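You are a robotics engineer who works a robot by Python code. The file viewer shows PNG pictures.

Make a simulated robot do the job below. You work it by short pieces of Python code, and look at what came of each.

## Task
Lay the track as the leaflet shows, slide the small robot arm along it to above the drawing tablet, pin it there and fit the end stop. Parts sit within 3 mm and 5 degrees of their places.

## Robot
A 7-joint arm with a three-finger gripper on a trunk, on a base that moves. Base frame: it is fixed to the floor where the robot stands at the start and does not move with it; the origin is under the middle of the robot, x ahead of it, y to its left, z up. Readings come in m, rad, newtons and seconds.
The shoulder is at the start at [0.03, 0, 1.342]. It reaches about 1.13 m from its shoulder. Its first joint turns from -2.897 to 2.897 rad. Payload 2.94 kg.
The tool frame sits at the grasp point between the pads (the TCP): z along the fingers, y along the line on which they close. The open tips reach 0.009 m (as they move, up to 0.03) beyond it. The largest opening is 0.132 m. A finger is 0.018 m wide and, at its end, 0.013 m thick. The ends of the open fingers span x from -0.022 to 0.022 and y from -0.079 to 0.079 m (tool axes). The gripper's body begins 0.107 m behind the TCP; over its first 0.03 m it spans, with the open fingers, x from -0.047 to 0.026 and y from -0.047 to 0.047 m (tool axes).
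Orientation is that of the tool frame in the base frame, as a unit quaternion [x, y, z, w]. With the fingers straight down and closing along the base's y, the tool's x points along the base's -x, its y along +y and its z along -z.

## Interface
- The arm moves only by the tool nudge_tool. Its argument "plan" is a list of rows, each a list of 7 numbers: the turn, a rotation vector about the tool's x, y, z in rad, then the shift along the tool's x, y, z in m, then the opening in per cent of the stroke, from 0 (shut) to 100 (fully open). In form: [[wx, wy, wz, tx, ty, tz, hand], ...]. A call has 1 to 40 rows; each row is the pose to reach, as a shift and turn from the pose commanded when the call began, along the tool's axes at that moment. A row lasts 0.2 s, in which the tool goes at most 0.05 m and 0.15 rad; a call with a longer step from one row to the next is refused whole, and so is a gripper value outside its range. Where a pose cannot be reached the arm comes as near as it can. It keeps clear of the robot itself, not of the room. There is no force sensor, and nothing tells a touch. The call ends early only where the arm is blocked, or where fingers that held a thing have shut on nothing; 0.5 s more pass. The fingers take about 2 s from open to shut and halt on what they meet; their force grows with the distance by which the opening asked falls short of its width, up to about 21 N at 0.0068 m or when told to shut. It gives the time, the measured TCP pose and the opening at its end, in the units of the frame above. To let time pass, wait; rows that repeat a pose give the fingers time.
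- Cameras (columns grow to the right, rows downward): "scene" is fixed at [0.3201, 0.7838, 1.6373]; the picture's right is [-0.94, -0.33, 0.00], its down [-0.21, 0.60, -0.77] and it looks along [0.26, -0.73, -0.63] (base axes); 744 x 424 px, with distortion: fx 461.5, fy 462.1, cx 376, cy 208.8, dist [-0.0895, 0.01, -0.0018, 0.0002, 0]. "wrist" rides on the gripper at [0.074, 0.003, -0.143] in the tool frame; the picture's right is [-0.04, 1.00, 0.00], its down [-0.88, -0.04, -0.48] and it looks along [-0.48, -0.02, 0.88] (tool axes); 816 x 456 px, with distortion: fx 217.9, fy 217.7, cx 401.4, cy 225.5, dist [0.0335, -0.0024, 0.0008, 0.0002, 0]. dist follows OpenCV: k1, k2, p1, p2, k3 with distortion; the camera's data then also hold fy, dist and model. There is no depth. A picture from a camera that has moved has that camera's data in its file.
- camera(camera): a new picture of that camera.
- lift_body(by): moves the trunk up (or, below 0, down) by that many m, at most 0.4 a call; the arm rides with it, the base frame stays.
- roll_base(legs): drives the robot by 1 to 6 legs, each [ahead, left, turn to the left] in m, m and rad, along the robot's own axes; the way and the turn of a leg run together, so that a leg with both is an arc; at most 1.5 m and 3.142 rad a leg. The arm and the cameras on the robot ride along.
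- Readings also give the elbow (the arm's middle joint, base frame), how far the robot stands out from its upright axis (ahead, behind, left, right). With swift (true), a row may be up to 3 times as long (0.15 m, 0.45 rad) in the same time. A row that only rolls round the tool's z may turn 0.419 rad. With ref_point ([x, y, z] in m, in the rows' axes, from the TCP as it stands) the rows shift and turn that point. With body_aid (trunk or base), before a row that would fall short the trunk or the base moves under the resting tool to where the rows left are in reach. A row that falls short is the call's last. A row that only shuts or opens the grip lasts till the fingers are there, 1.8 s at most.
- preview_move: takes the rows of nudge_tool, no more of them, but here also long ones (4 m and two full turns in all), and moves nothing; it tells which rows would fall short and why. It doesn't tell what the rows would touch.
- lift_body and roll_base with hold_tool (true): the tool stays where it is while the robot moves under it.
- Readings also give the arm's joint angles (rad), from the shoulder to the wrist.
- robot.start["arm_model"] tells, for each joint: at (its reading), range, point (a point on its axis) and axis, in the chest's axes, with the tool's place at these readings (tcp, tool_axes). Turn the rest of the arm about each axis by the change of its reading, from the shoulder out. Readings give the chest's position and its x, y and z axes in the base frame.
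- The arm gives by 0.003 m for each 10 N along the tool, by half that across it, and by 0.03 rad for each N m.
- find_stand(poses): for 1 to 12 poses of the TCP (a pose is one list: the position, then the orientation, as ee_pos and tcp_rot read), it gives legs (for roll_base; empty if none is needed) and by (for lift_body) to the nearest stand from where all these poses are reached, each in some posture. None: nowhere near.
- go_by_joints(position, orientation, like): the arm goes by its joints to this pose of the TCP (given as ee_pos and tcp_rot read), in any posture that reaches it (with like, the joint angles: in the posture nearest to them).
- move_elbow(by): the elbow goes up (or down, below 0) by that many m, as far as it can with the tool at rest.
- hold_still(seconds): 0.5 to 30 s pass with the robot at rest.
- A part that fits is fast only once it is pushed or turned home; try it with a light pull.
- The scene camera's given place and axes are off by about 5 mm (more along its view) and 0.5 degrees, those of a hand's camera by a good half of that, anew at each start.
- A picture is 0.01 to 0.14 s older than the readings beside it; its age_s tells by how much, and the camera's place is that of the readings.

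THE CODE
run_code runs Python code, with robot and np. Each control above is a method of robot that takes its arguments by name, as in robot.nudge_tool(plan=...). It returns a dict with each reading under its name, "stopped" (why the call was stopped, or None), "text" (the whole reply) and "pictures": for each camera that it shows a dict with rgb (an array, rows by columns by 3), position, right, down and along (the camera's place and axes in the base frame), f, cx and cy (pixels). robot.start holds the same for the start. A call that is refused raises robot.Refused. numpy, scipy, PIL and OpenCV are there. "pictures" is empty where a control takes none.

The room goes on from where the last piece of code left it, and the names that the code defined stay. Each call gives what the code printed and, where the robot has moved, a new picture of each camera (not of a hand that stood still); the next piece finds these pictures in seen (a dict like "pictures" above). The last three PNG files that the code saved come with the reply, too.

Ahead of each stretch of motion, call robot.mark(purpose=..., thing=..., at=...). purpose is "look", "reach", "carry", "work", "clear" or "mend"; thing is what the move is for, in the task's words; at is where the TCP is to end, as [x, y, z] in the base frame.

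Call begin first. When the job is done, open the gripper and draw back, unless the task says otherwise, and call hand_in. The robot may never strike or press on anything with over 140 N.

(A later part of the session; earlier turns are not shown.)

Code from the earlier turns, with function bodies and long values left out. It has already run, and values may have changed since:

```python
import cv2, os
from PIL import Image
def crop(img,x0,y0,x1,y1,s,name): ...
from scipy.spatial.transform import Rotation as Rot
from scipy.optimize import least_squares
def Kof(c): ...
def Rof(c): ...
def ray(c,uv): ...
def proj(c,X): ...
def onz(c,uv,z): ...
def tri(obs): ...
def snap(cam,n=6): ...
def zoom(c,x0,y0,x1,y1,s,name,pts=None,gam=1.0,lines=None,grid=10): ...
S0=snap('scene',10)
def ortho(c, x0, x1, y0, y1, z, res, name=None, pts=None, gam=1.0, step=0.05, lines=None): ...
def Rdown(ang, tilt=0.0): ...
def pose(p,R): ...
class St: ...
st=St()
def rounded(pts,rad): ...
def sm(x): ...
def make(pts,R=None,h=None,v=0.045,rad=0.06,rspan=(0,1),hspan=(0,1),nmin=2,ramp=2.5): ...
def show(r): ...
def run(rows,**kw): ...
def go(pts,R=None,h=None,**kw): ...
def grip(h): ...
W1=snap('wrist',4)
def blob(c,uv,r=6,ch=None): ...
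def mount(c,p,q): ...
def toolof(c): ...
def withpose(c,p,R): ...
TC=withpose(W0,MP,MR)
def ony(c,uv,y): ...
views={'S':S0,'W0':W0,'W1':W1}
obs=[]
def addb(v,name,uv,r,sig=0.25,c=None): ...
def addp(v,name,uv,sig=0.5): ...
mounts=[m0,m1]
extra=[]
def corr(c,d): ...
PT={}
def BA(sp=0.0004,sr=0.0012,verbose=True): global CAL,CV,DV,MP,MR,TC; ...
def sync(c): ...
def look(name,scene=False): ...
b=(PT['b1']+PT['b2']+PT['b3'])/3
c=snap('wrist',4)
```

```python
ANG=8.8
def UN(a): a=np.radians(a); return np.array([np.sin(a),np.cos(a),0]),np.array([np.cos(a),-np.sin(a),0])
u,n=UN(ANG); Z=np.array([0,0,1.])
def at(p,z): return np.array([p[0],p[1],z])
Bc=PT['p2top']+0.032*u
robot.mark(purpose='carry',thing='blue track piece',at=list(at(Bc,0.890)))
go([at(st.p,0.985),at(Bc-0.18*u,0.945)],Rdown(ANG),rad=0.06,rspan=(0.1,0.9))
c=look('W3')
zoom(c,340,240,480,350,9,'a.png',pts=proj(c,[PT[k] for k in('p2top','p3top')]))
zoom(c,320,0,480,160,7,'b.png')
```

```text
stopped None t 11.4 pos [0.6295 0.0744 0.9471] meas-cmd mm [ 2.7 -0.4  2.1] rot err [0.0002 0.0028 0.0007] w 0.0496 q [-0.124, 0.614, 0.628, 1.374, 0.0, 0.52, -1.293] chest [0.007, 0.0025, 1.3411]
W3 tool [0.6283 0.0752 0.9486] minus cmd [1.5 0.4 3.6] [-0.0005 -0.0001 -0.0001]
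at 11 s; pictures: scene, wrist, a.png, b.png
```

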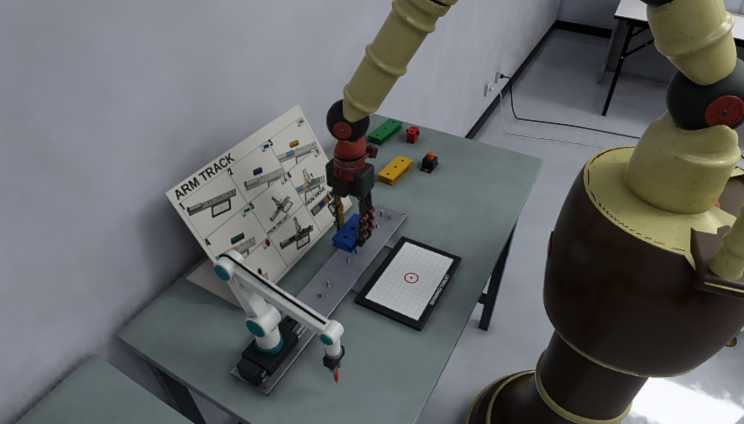

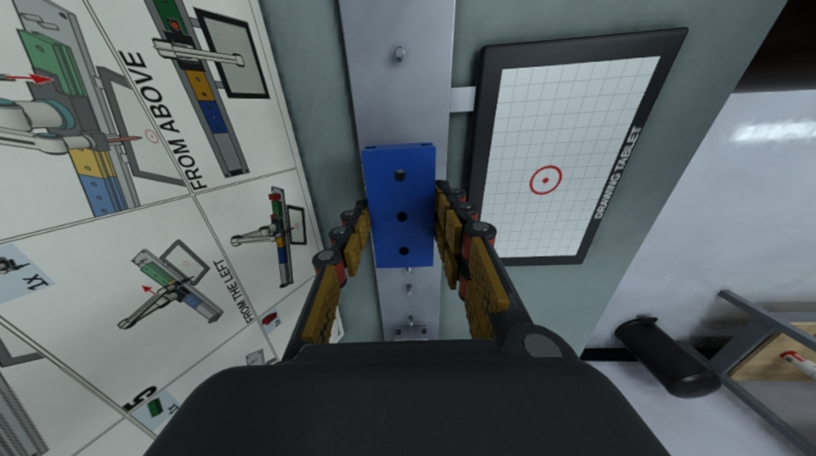

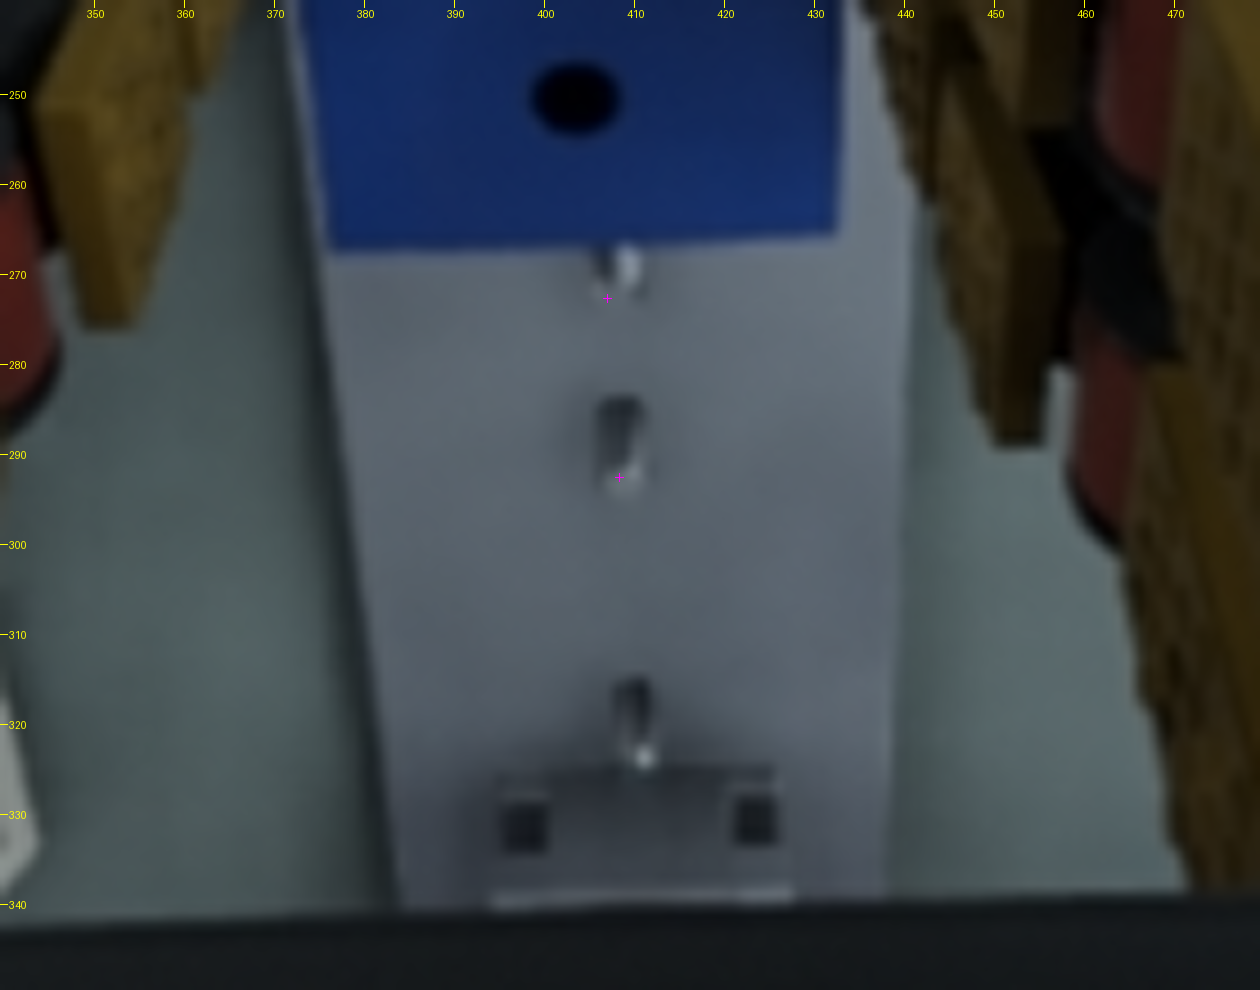

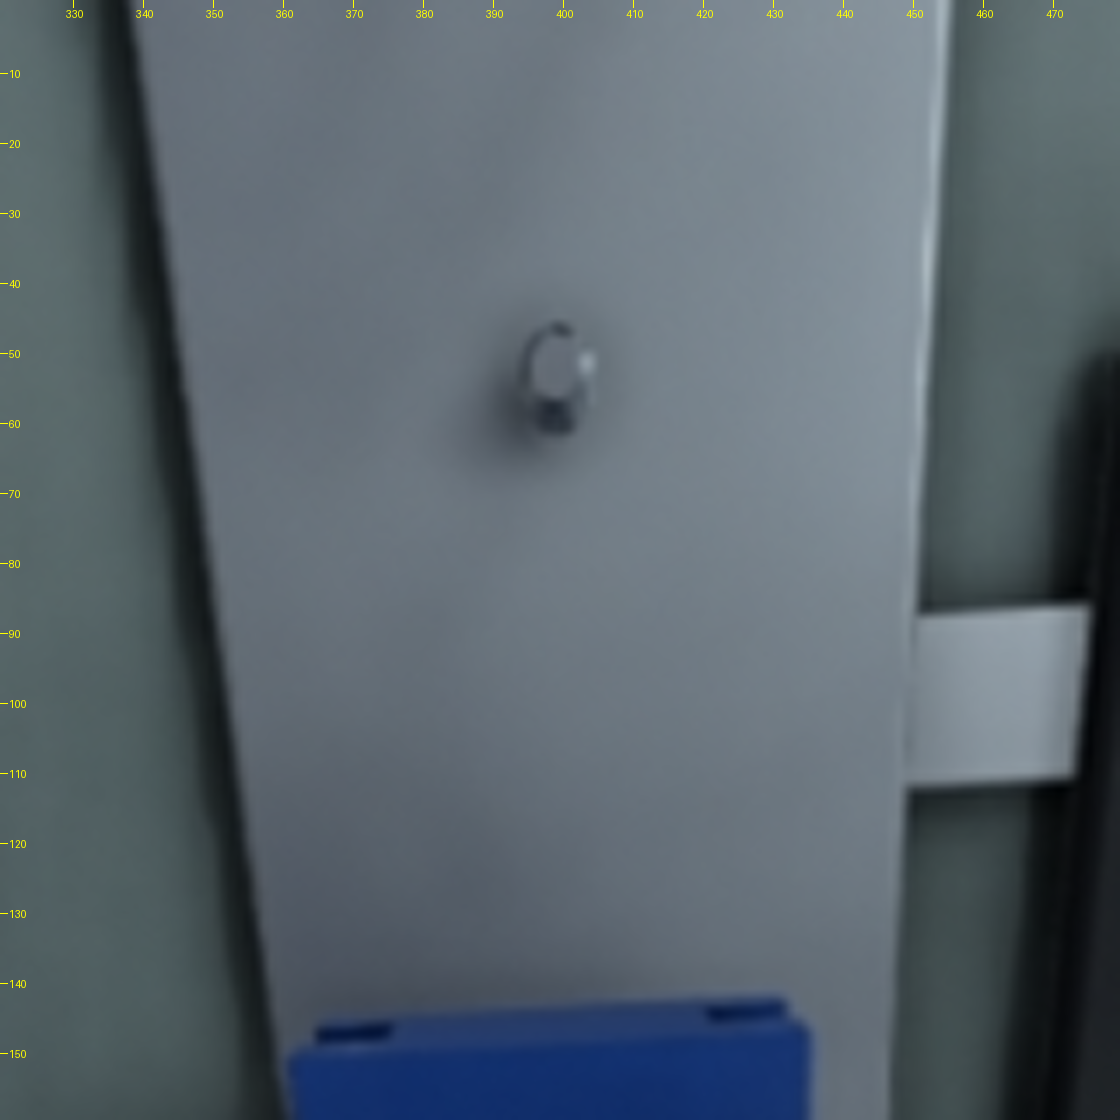

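```python
zoom(c,470,20,700,280,5,'a.png')
Image.fromarray(c['rgb'][0:456,0:340]).rotate(-90,expand=True).resize((456*3,340*3),Image.BICUBIC).save('b.png')
zoom(S0,350,230,470,335,10,'c.png')
```

```text
at 11 s; pictures: a.png, b.png, c.png
```

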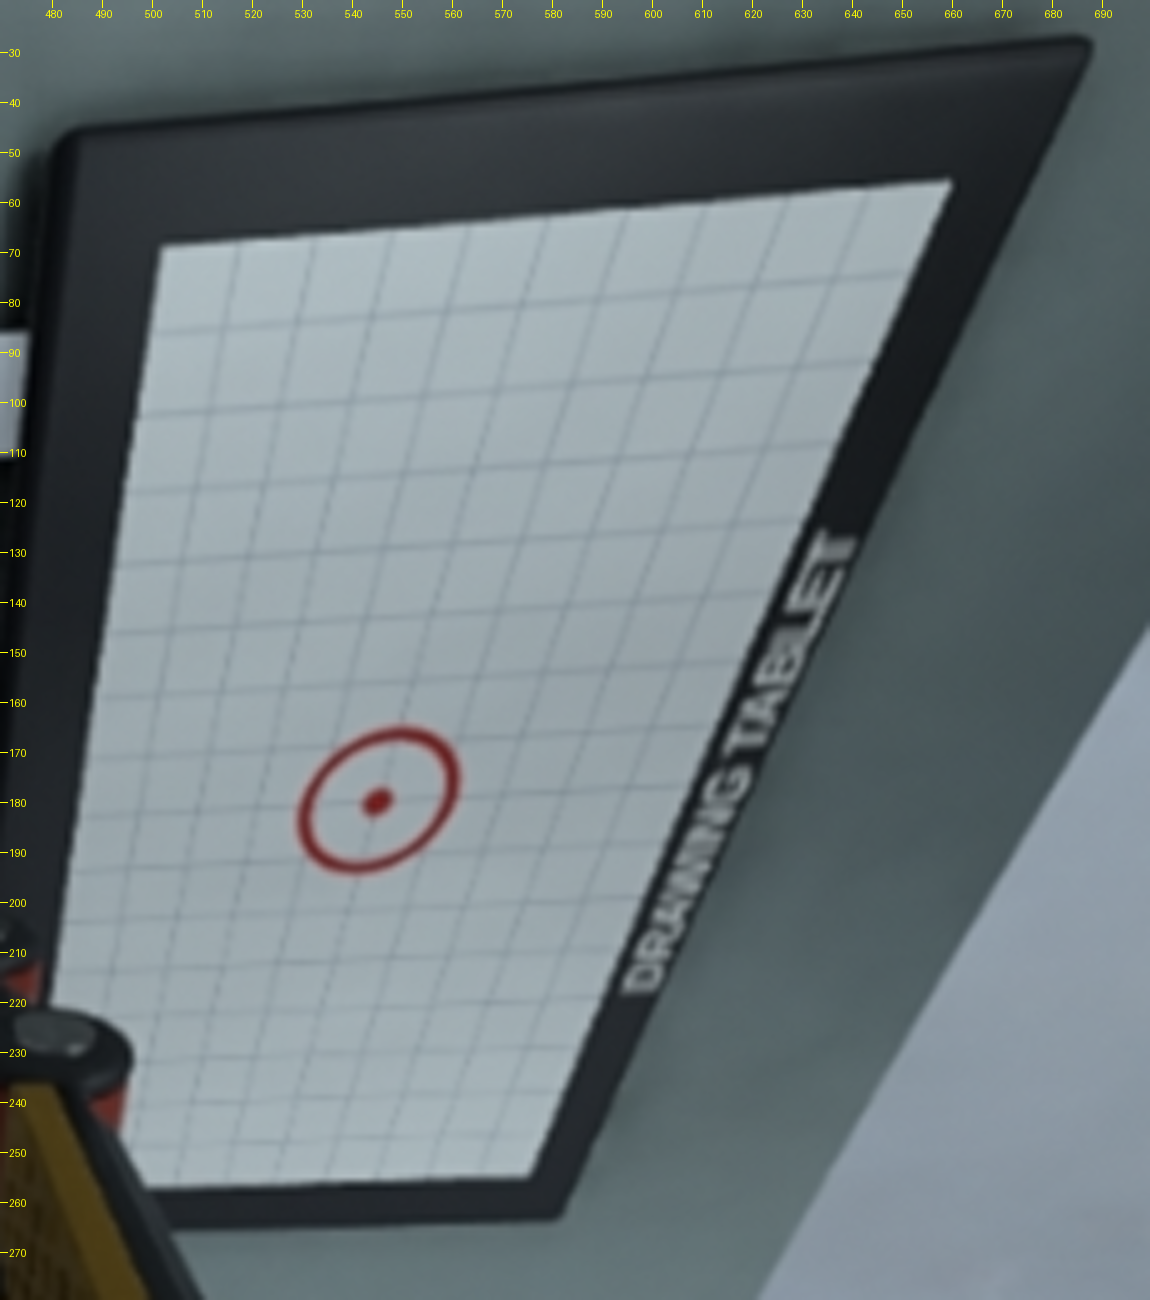

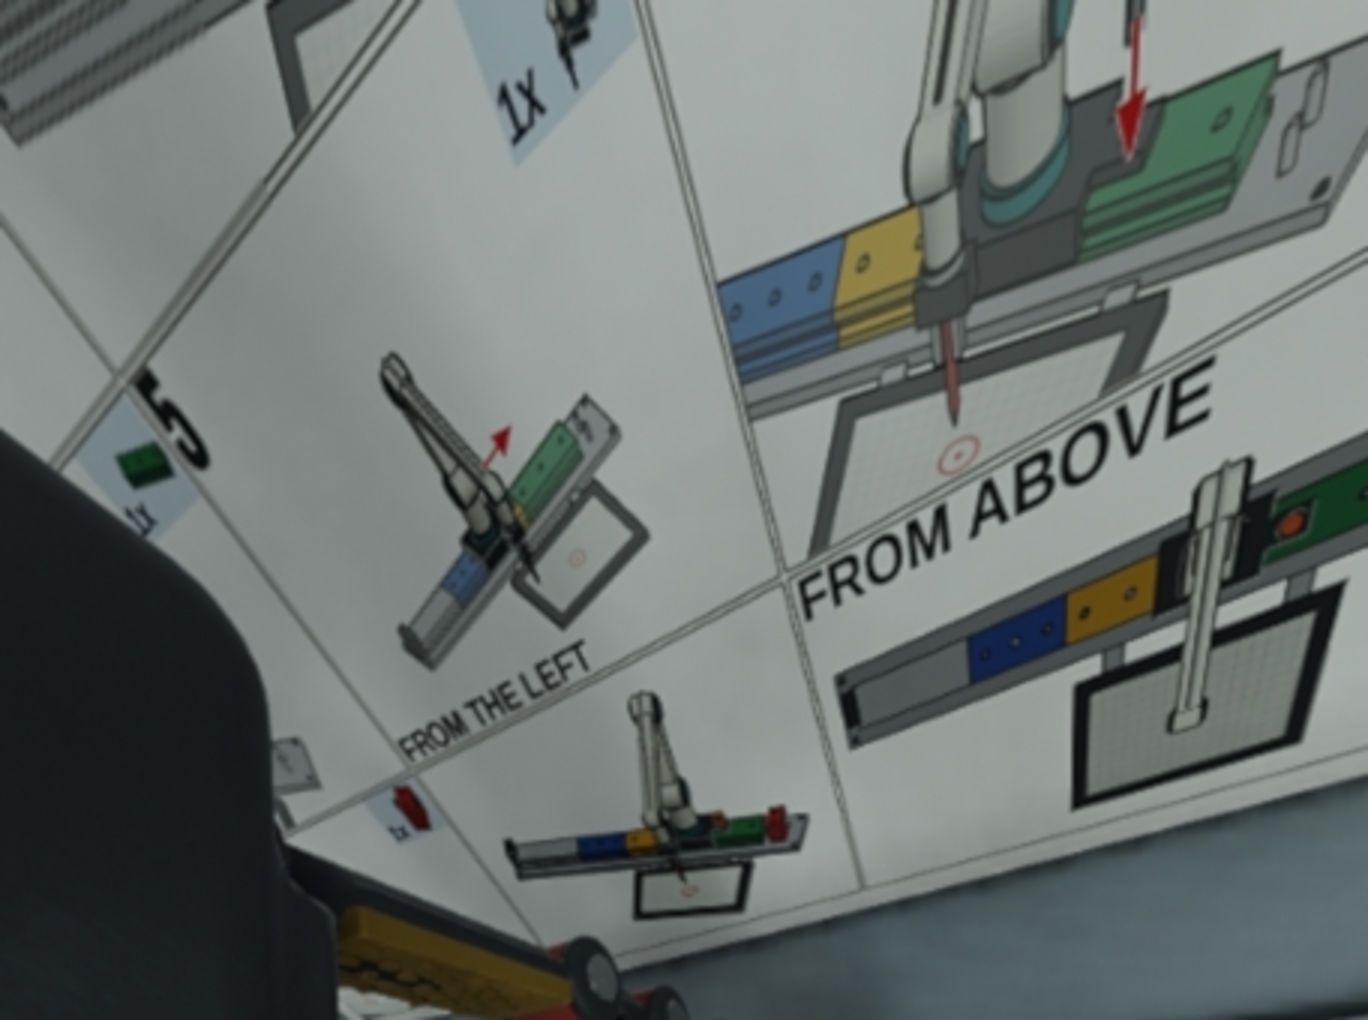

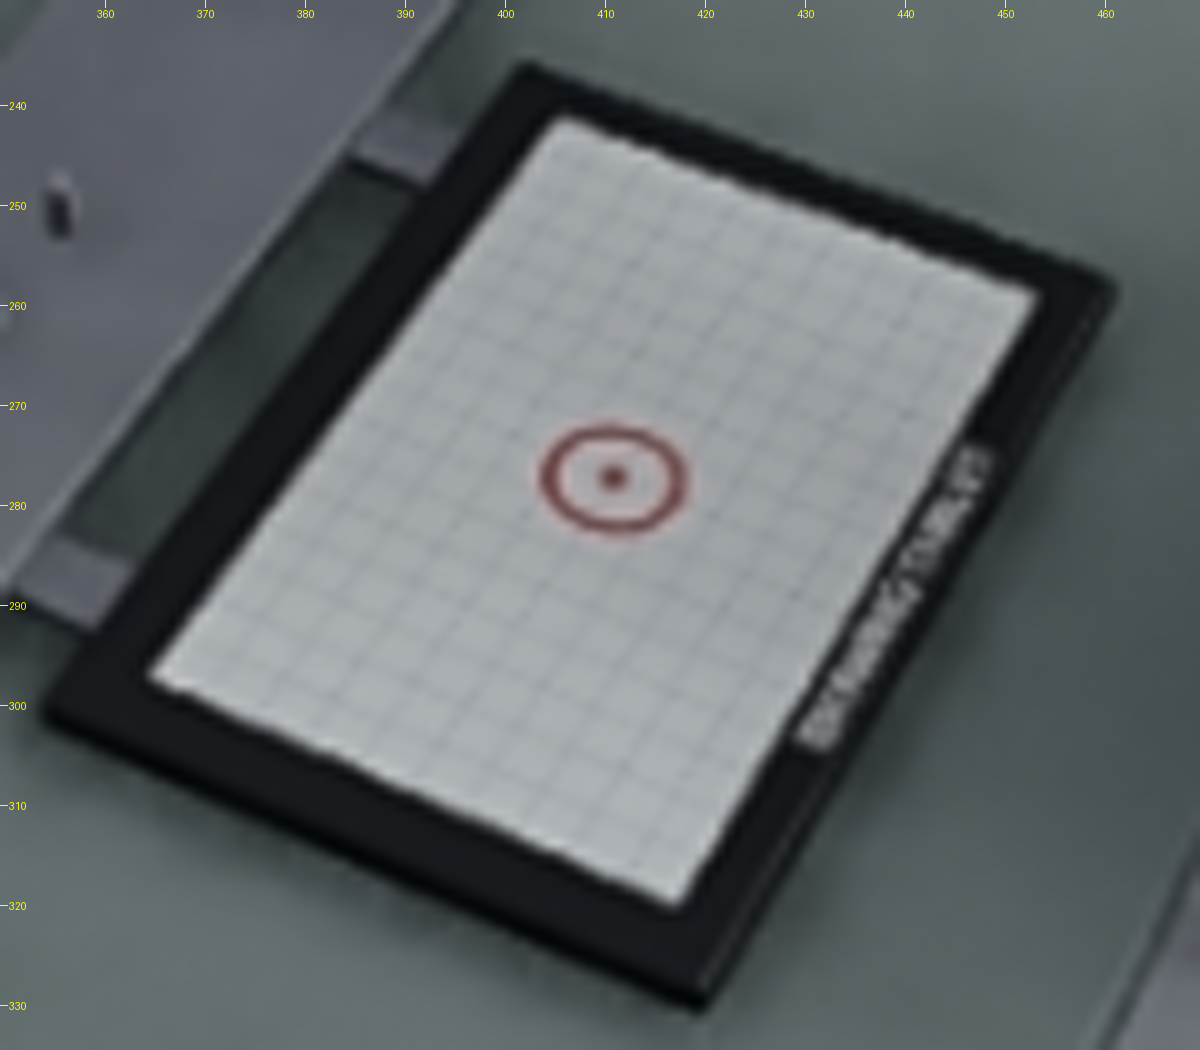

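```python
addp('S','tA',(405.5,240.7),.35);addp('S','tB',(453.7,258.7),.35);addp('S','tD',(417.2,320.4),.35)
addp('W3','tA',(501.6,68.5),.35);addp('W3','tB',(660.2,55.1),.35);addp('W3','tD',(575.2,254.9),.35);addp('W3','tab',(544.9,179.9),.3)
addp('W0','tB',(627.8,236),.6);addp('W0','tD',(719,245.5),.7)
addp('W3','p6top',(399.0,51.8),.4);addp('W3','p2top',(408.6,293.0),.4);addp('W3','p1top',(410.1,323.8),.5);addp('W3','p3top',(407.7,272.0),.6)
addp('S','p6top',(376.8,222.5),.6);addp('W0','p1top',(700.8,318.2),.8)
SP={'p1top':0.0,'p2top':-0.064,'p3top':-0.100,'p4top':-0.184,'p5top':-0.220,'p6top':-0.324}
def line_res(pt):
    d=pt['p1top']-pt['p6top']; L=np.linalg.norm(d); r=[[d[2]/0.0002,(L-0.324)/0.002]]
    for k in list(SP)[1:-1]: r.append((pt[k]-(pt['p1top']+d*SP[k]/0.324))/np.array([.0002,.0004,.0002]))
    return np.concatenate(r)
extra.append(line_res)
extra.append(lambda pt:(np.array([pt[k][2] for k in['tA','tB','tD','tabc']])-pt['tab'][2])/0.0003)
BA()
for k in list(SP)+['tA','tB','tD','tabc','tab','lughole','pentip','platecorner','b2']: print(k,PT[k])
d=PT['p1top']-PT['p6top']; print(np.linalg.norm(d),np.degrees(np.arctan2(d[0],d[1])))
d=PT['tD']-PT['tB']; print(np.linalg.norm(d),np.degrees(np.arctan2(d[0],d[1])))
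c=CV['W3']
for z in (0.855,0.857):
    e=[onz(c,p,z) for p in [(338.3,0),(384,340),(455.3,0),(437.7,338)]]; print(z,e,[np.degrees(np.arctan2(*(e[i+1]-e[i])[:2])) for i in(0,2)],(e[0]-e[2])@n,(e[1]-e[3])@n)
def inhand(c,L,holes,corners):
    M=np.array([[L/2-.018,0,0],[0,0,0],[-L/2+.018,0,0],[L/2-.0003,-.025,0],[L/2-.0003,.025,0],[-L/2+.0003,.025,0],[-L/2+.0003,-.025,0]])
    U=np.array(list(holes)+list(corners)); w=np.array([4,4,4,2,2,2,2])[:,None]
    f=lambda x:np.r_[((proj(TC,Rot.from_rotvec(x[3:]).apply(M)+x[:3])-U)*w).ravel(),x[3]/0.01,x[4]/0.02]
    s=least_squares(f,[0,0,.008,0,0,0],x_scale=0.001); print('in hand',s.x,'cost',s.cost); return s.x
hb=[blob(c,p,8) for p in[(399.4,175.2),(401.7,216),(403.6,250.4)]]; print(hb)
xb=inhand(c,0.1,[(399.4,175.15),hb[1],hb[2]],[(360.4,150.2),(435.3,145.8),(432.4,265.6),(376,267.7)])
print('blue at W2 in tool',[toolof(views['W2'])[1].inv().apply(PT[k]-toolof(views['W2'])[0]) for k in('b1','b2','b3')])
```

```text
cost 14.171132099309517 n 108 scene [ 0.003   0.007  -0.0045 -0.0018 -0.0066 -0.0098] hand [ 0.0008 -0.0012 -0.0011  0.0013 -0.0049  0.0053]
W0 [-0.     -0.      0.0001  0.0001 -0.0005  0.0001]
W1 [-0.0002  0.0001  0.0003  0.0001  0.0004 -0.0006]
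W2 [ 0.0003 -0.0001 -0.0003  0.     -0.0004  0.0003]
W3 [-0.      0.0001 -0.0001 -0.0002  0.0002  0.0003]
p1top [0.6592 0.2848 0.8713]
p2top [0.6492 0.2217 0.8713]
p3top [0.6435 0.186  0.8713]
p4top [0.6303 0.103  0.8713]
p5top [0.6246 0.0674 0.8713]
p6top [ 0.6083 -0.0353  0.8713]
tA [ 0.5244 -0.0081  0.8592]
tB [0.3997 0.0116 0.8591]
tD [0.4313 0.2107 0.8591]
tabc [0.5558 0.1909 0.8591]
tab [0.4778 0.1009 0.8591]
lughole [0.6647 0.3224 0.8916]
pentip [0.5264 0.4074 0.8803]
platecorner [0.6412 0.461  0.8562]
b2 [ 0.4708 -0.4657  0.8708]
0.3240906097634056 9.04942366146442
0.2016585767656197 8.991139353127334
0.855 [array([ 0.6474, -0.0776,  0.855 ]), array([0.7129, 0.3356, 0.855 ]), array([ 0.5588, -0.0593,  0.855 ]), array([0.6234, 0.3484, 0.855 ])] [np.float64(9.008725939226567), np.float64(9.00599051545594)] 0.09032743648532233 0.09036728354869136
0.857 [array([ 0.6471, -0.0769,  0.857 ]), array([0.712 , 0.3327, 0.857 ]), array([ 0.5593, -0.0588,  0.857 ]), array([0.6233, 0.3454, 0.857 ])] [np.float64(9.008725939226569), np.float64(9.005990515455945)] 0.08956104585220218 0.08960055482985424
[array([399.3759, 176.0511]), array([401.786 , 216.1872]), array([403.515 , 250.4148])]
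in hand [ 0.0009 -0.0001  0.0093  0.0016  0.0007 -0.0001] cost 3.1147101601728977
blue at W2 in tool [array([0.0325, 0.0001, 0.0089]), array([0.0005, 0.0002, 0.009 ]), array([-0.0316,  0.0004,  0.0092])]
at 11 s; pictures: none, as the robot has not moved
```

```python
ANG=9.02; u,n=UN(ANG)
def tooltrue(v):
    c=CV[v]; R=Rot.from_matrix(Rof(c).T)*Rot.from_matrix(Rof(TC).T).inv(); return c['position']-R.apply(TC['position']),R
def syncp(v):
    p,R=tooltrue(v); print('sync dp mm',((p-st.p)*1e3).round(1),'dR',(R*st.R.inv()).as_rotvec().round(4)); st.p=p
syncp('W3')
Bc=(PT['p1top']+PT['p2top'])/2
robot.mark(purpose='carry',thing='blue track piece',at=list(at(Bc,0.889)))
go([at(Bc-0.01*u,0.938),at(Bc+0.0007*u,0.919)],Rdown(ANG),rad=0.04,v=0.04)
c=look('W4')
zoom(c,320,0,490,160,7,'a.png',pts=proj(c,[PT[k] for k in('p3top',)]))
zoom(c,340,230,480,350,9,'b.png',gam=0.7)
S=snap('scene',4); zoom(S,260,250,370,350,10,'c.png')
```

```text
sync dp mm [1.8 0.2 3.4] dR [-0.      0.0009 -0.0001]
stopped None t 13.5 pos [0.6552 0.2537 0.9175] meas-cmd mm [ 0.9 -0.2 -1.5] rot err [ 0.0041 -0.0017 -0.0054] w 0.0496 q [-0.386, 0.819, 0.541, 1.155, 0.005, 0.618, -1.026] chest [0.0081, 0.0051, 1.3409]
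W4 tool [0.6554 0.255  0.9169] minus cmd [ 1.1  1.1 -2.1] [ 0.0045 -0.0021 -0.0065]
at 13 s; pictures: scene, wrist, a.png, b.png, c.png
```

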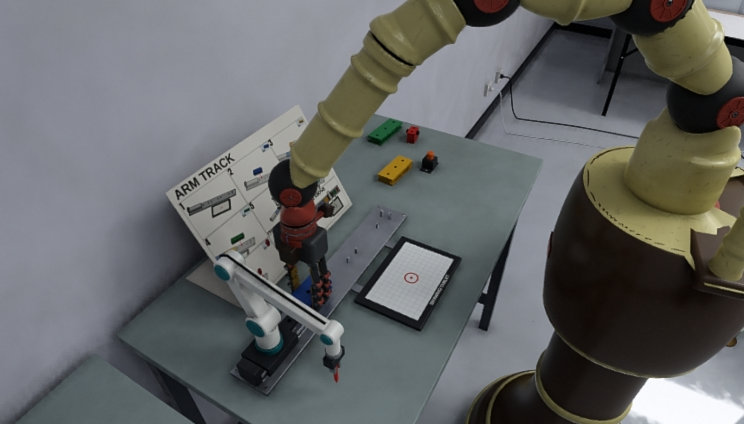

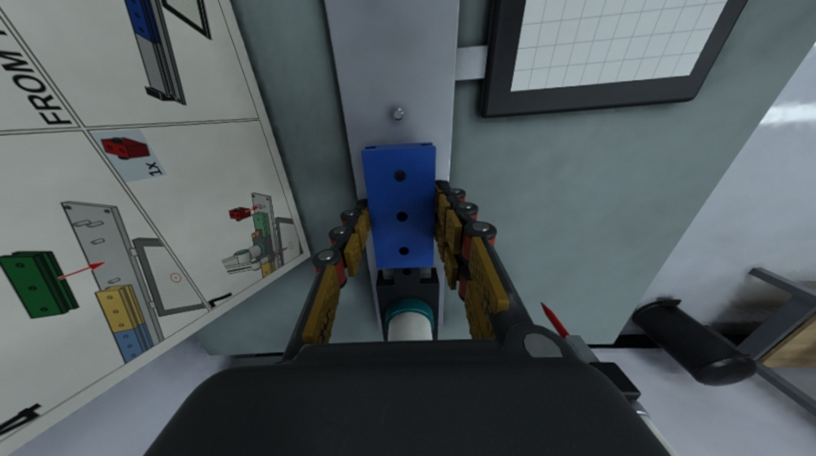

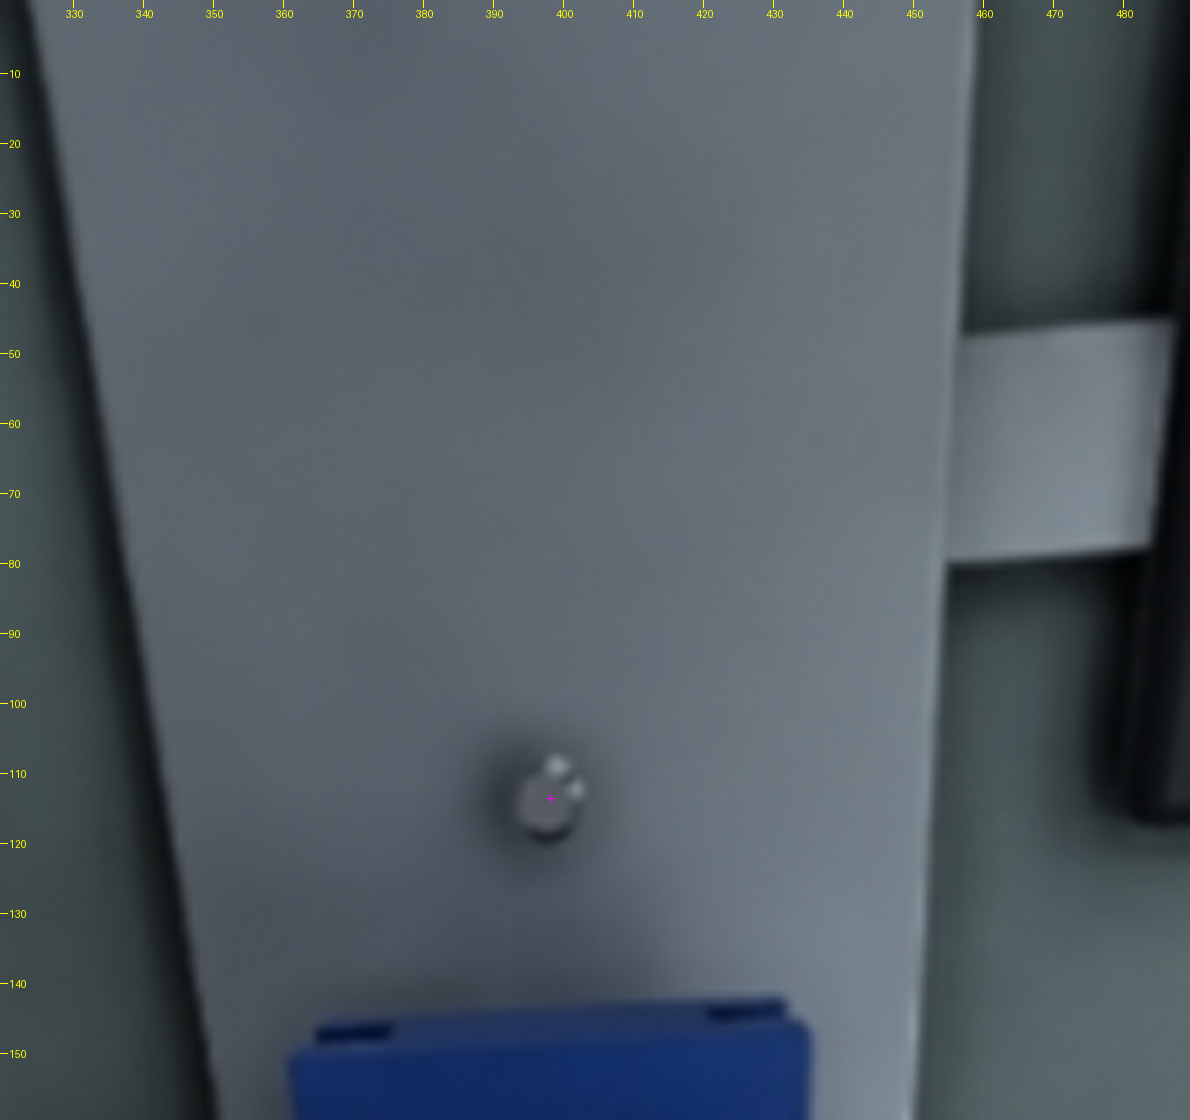

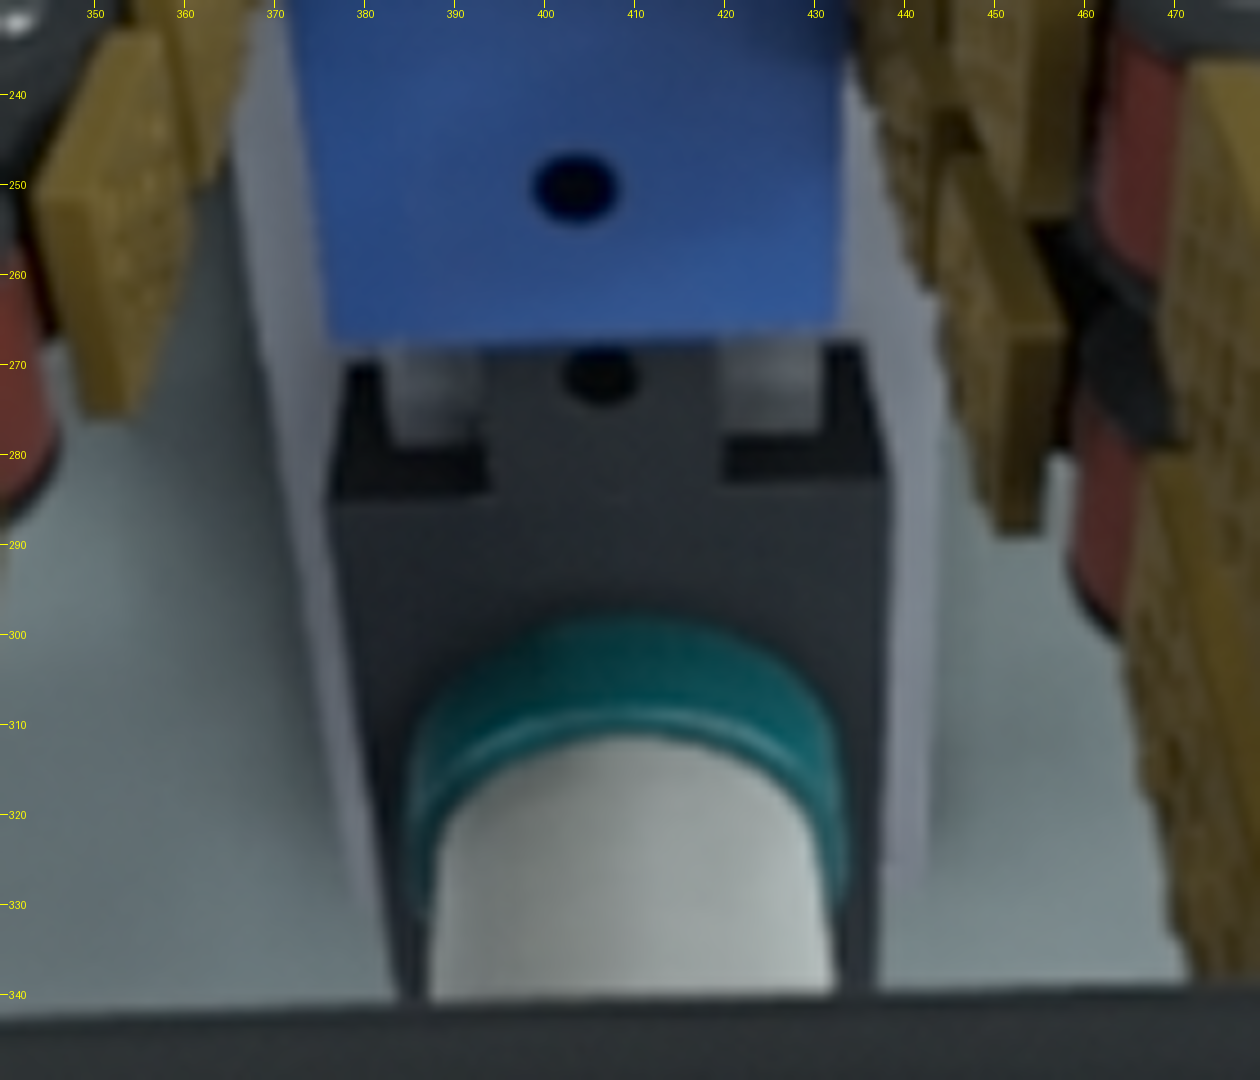

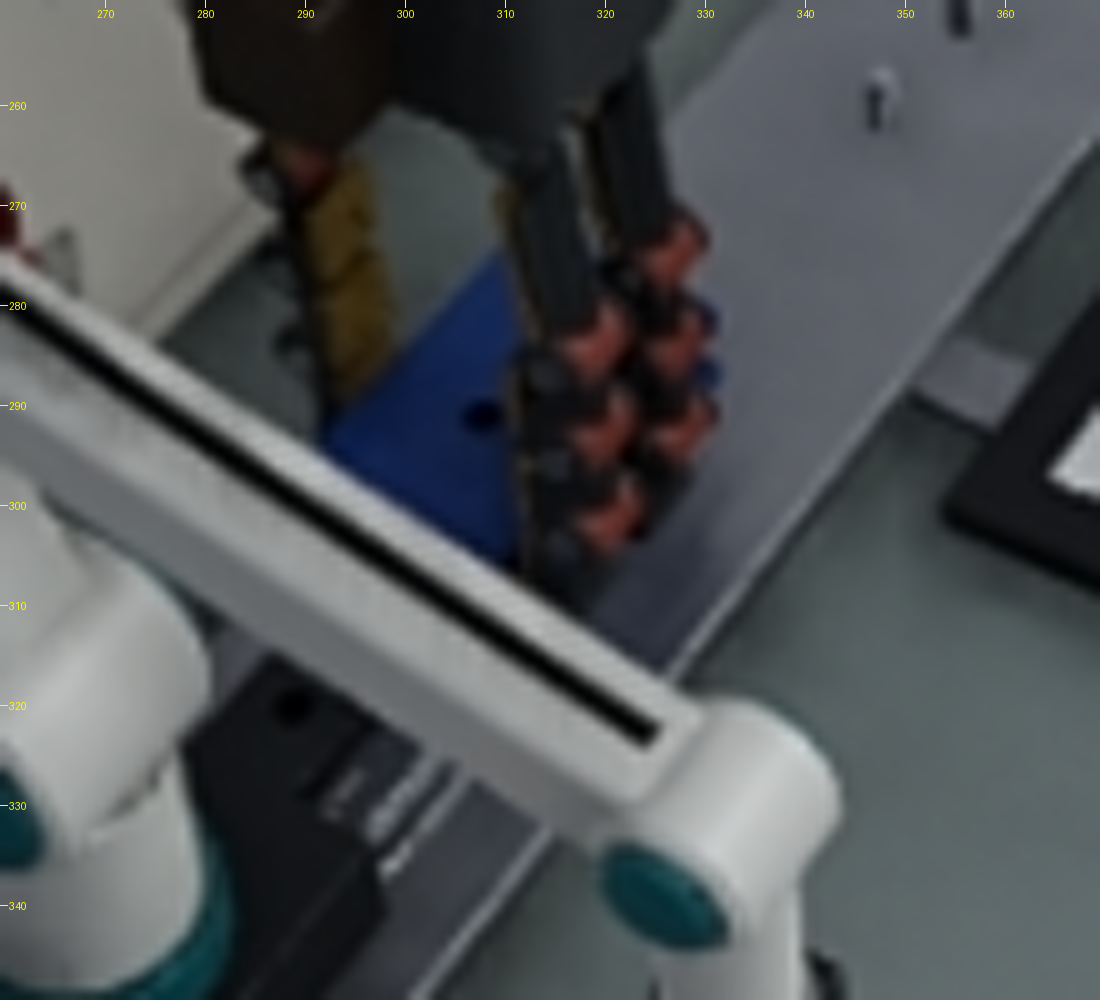

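```python
addp('W4','p3top',(397.8,114.0),.3); addp('W4','lughole',(406.2,271.2),.4)
def corner(c,uv,w=3):
    g=c['fl'].mean(2).astype(np.float32); return cv2.cornerSubPix(g,np.float32([[uv]]),(w,w),(-1,-1),(3,50,1e-3))[0,0].astype(float)
for k in('tabc','tD'):
    p=proj(c,PT[k])[0]; q=corner(c,p); print(k,p,q); addp('W4',k,q,.5)
BA(verbose=False)
def partrep(v,x,L,target,H=0.024):
    p,R=tooltrue(v); Rp=R*Rot.from_rotvec(x[3:]); top=p+R.apply(x[:3])
    for s in(1,-1):
        h=top+Rp.apply([s*(L/2-.018),0,H]); d=h-(target-s*(L/2-.018)*u); print(' hole off u,n mm: %.2f %.2f  z bottom %.4f'%(d@u*1e3,d@n*1e3,h[2]))
    d=top+Rp.apply([0,0,H])-target; return at(d,0)
Bc=(PT['p1top']+PT['p2top'])/2; print(Bc)
d=partrep('W4',xb,0.1,Bc)
syncp('W4')
d=d+0.0002*u
go([st.p-d-0.002*Z,st.p-d-0.009*Z],v=0.004,nmin=4,rad=0.002)
c=look('W5'); d=partrep('W5',xb,0.1,Bc)
print([blob(c,p,8) for p in hb])
```

```text
tabc [510.879   91.7644] [510.1557  90.7882]
tD [690.773   75.5775] [688.7353  74.688 ]
cost 16.00166136289036 n 116 scene [ 0.0025  0.0069 -0.0043 -0.0018 -0.0062 -0.0096] hand [ 0.001  -0.0013 -0.0012  0.0018 -0.0054  0.0058]
[0.6543 0.2532 0.8709]
 hole off u,n mm: 0.97 0.68  z bottom 0.8838
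 hole off u,n mm: 0.96 1.10  z bottom 0.8841
sync dp mm [ 1.   0.9 -1.8] dR [ 0.0046 -0.0015 -0.0066]
stopped None t 14.7 pos [0.6541 0.2535 0.9084] meas-cmd mm [-0.1 -0.3  0.2] rot err [ 0.0041 -0.0017 -0.0054] w 0.0496 q [-0.384, 0.831, 0.546, 1.15, 0.005, 0.606, -1.028] chest [0.0081, 0.0053, 1.3409]
W5 tool [0.6542 0.2523 0.9081] minus cmd [-0.  -1.5 -0.1] [ 0.0045 -0.0024 -0.0052]
 hole off u,n mm: -1.69 0.06  z bottom 0.8747
 hole off u,n mm: -1.69 0.38  z bottom 0.8750
[array([399.4405, 175.2948]), array([401.7664, 216.167 ]), array([403.5182, 250.4443])]
at 15 s; pictures: scene, wrist
```

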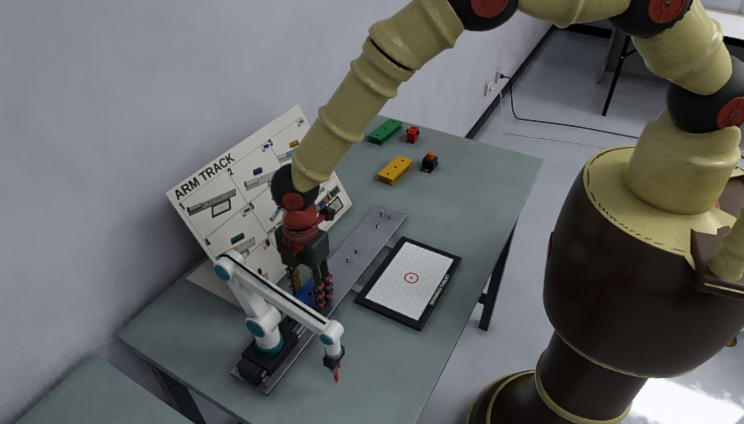

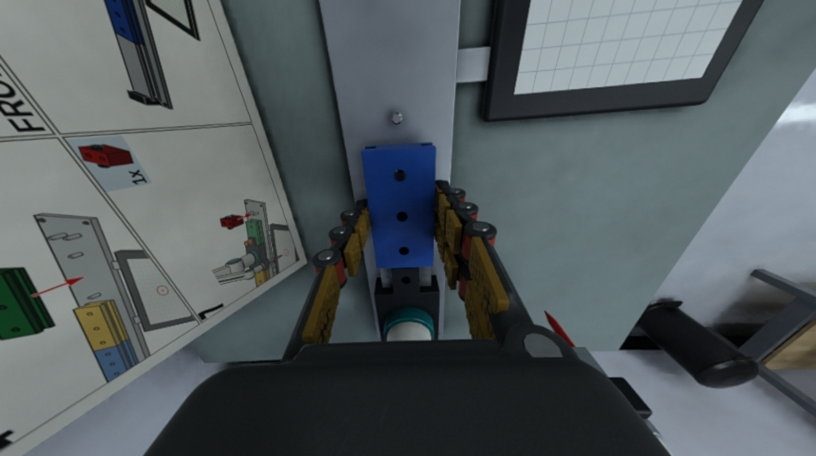

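```python
print(proj(c,[PT['p3top'],PT['lughole']]),blob(c,proj(c,PT['lughole'])[0],7))
for k in('tabc','tD'):
    p=proj(c,PT[k])[0]; q=corner(c,p); print(k,p,q)
zoom(c,360,95,440,190,12,'a.png',pts=proj(c,[PT[k] for k in('p3top',)]))
```

```text
[[396.9504 118.4752]
 [405.7295 279.7091]] [405.5273 279.8405]
tabc [514.0493  94.5712] [513.4286  93.8379]
tD [701.228   78.3883] [700.9103  77.0268]
at 15 s; pictures: a.png
```

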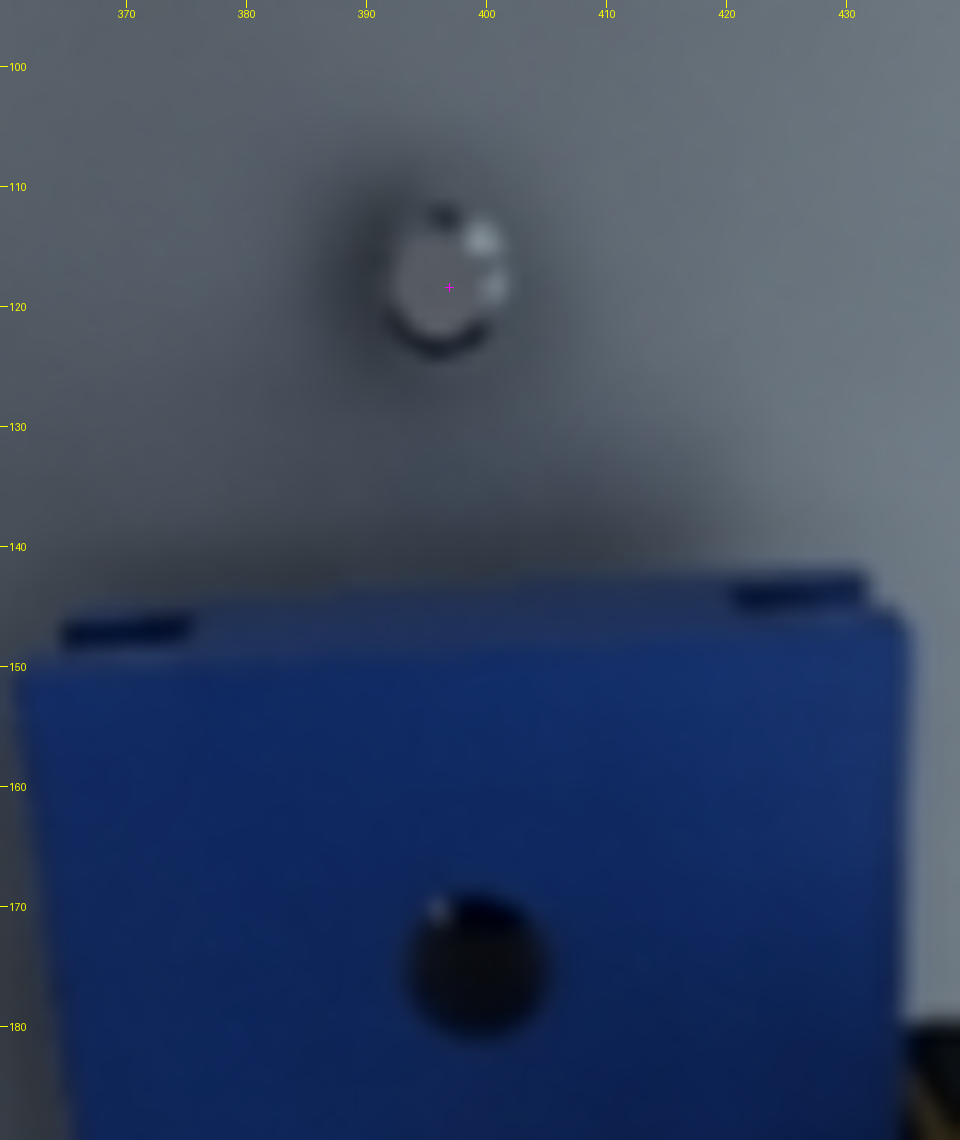

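```python
syncp('W5')
d=-0.0013*u
go([st.p-d-0.0015*Z,st.p-d-0.010*Z],v=0.003,nmin=5,rad=0.001)
c=look('W6'); d=partrep('W6',xb,0.1,Bc)
print([blob(c,p,8) for p in hb])
zoom(c,360,95,440,190,8,'a.png',pts=proj(c,[PT[k] for k in('p3top',)]))
```

```text
sync dp mm [-0.  -1.5 -0.1] dR [ 0.0045 -0.0024 -0.0052]
stopped None t 16.0 pos [0.6548 0.2544 0.8979] meas-cmd mm [ 0.4  0.8 -0.2] rot err [ 0.0028 -0.0002 -0.0054] w 0.0496 q [-0.384, 0.853, 0.545, 1.134, 0.005, 0.599, -1.028] chest [0.0082, 0.0055, 1.3409]
W6 tool [0.6544 0.2546 0.8974] minus cmd [ 0.   1.  -0.8] [ 0.0038 -0.001  -0.0042]
 hole off u,n mm: 0.61 -0.10  z bottom 0.8640
 hole off u,n mm: 0.61 0.17  z bottom 0.8642
[array([399.3595, 175.2514]), array([401.7666, 216.2156]), array([403.5416, 250.4493])]
at 16 s; pictures: scene, wrist, a.png
```

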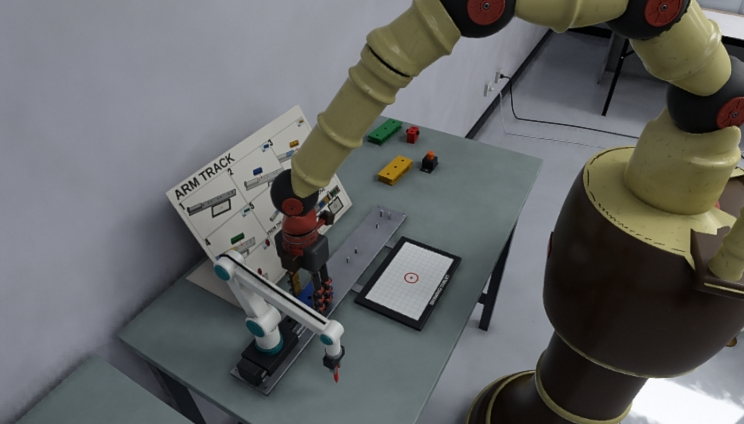

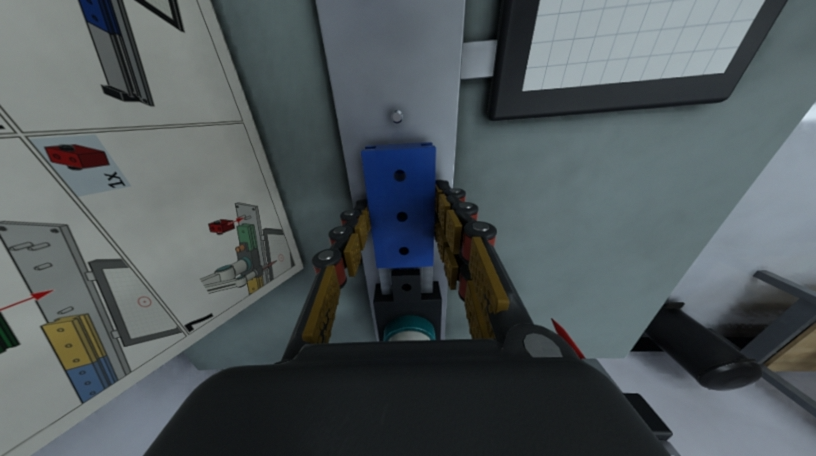

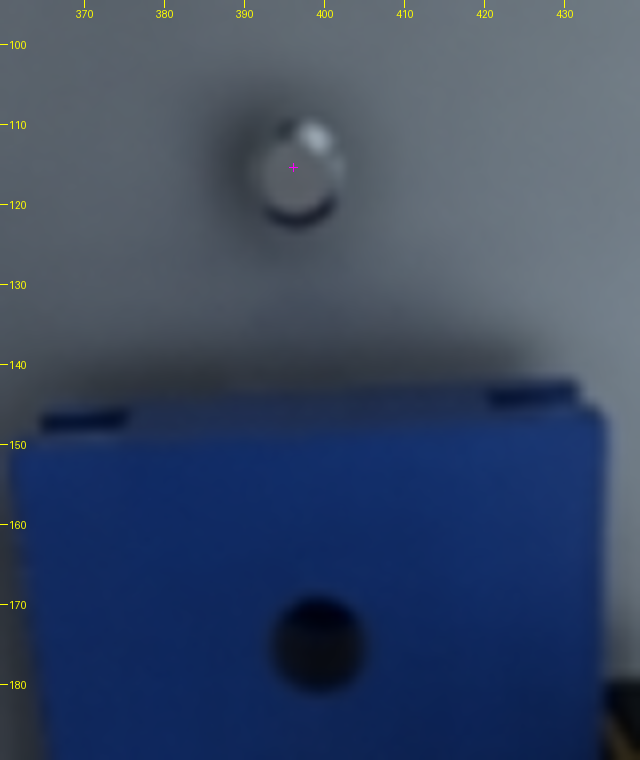

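```python
addp('W6','p3top',(396.5,116.3),.3); addp('W5','p3top',(396.5,118.2),.3)
for v in('W5','W6'):
    addb(v,'lughole',proj(CV[v],PT['lughole'])[0],7,.4)
    for k in('tabc','tD'): addp(v,k,corner(CV[v],proj(CV[v],PT[k])[0]),.7)
robot.mark(purpose='work',thing='blue track piece',at=list(at(Bc,0.888)))
go([at(st.p,0.8835)],v=0.004,nmin=5)
c=look('W7'); d=partrep('W7',xb,0.1,Bc)
print([blob(c,p,8) for p in hb])
zoom(c,340,95,470,320,5,'a.png',pts=proj(c,[PT[k] for k in('p3top',)]))
```

```text
stopped None t 17.6 pos [0.6548 0.254  0.8904] meas-cmd mm [0.4 0.4 6.9] rot err [ 0.0028 -0.0002 -0.0054] w 0.0496 q [-0.384, 0.876, 0.541, 1.117, 0.007, 0.599, -1.03] chest [0.0059, 0.0023, 1.3405]
W7 tool [0.6543 0.2542 0.8901] minus cmd [-0.   0.6  6.6] [ 0.0067 -0.0003 -0.006 ]
 hole off u,n mm: 0.28 -0.18  z bottom 0.8566
 hole off u,n mm: 0.28 0.20  z bottom 0.8570
[array([399.3781, 175.346 ]), array([401.7353, 216.3102]), array([403.4933, 250.5157])]
at 18 s; pictures: scene, wrist, a.png
```

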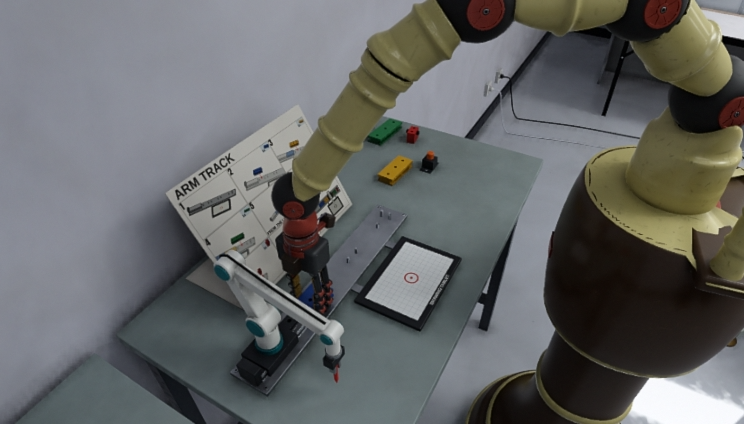

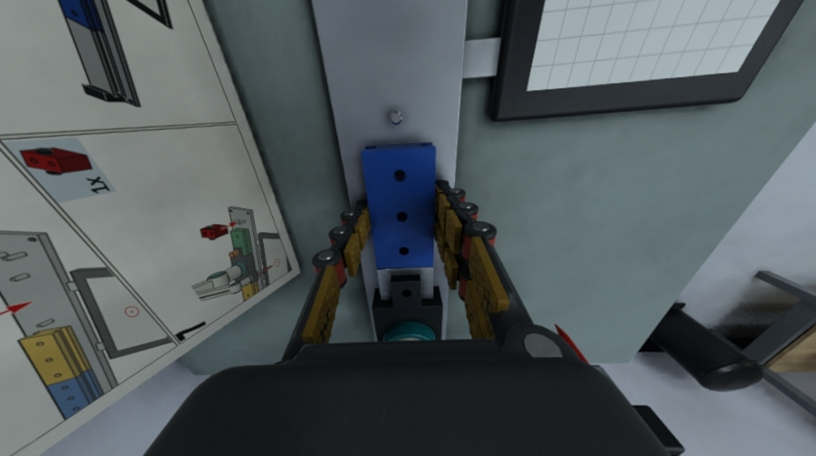

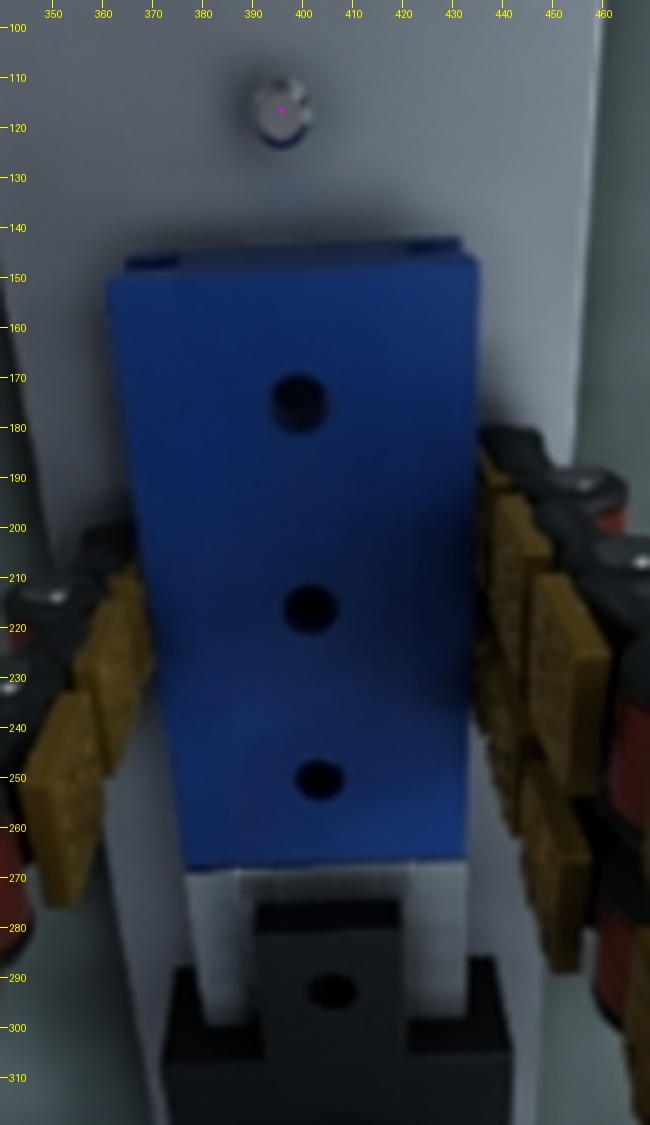

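```python
robot.mark(purpose='work',thing='blue track piece',at=list(at(Bc,0.893)))
go([at(st.p,0.8932)],v=0.005,nmin=3)
c=look('W8'); d=partrep('W8',xb,0.1,Bc)
print([blob(c,p,8) for p in hb])
for v in('W6','W7','W8'): print(v,blob(views[v],proj(CV[v],PT['lughole'])[0],7))
```

```text
stopped None t 18.8 pos [0.6548 0.2548 0.8929] meas-cmd mm [ 0.4  1.2 -0.3] rot err [ 0.0041 -0.0017 -0.0054] w 0.0496 q [-0.386, 0.86, 0.546, 1.131, 0.003, 0.593, -1.026] chest [0.0087, 0.003, 1.3404]
W8 tool [0.654  0.2545 0.893 ] minus cmd [-0.3  0.9 -0.2] [ 0.0041 -0.0018 -0.006 ]
 hole off u,n mm: 0.48 -0.47  z bottom 0.8596
 hole off u,n mm: 0.47 -0.09  z bottom 0.8598
[array([399.372 , 175.3165]), array([401.7502, 216.2693]), array([403.4937, 250.5213])]
W6 [406.1222 287.0341]
W7 [406.0538 292.8835]
W8 [405.5862 290.6397]
at 19 s; pictures: scene, wrist
```

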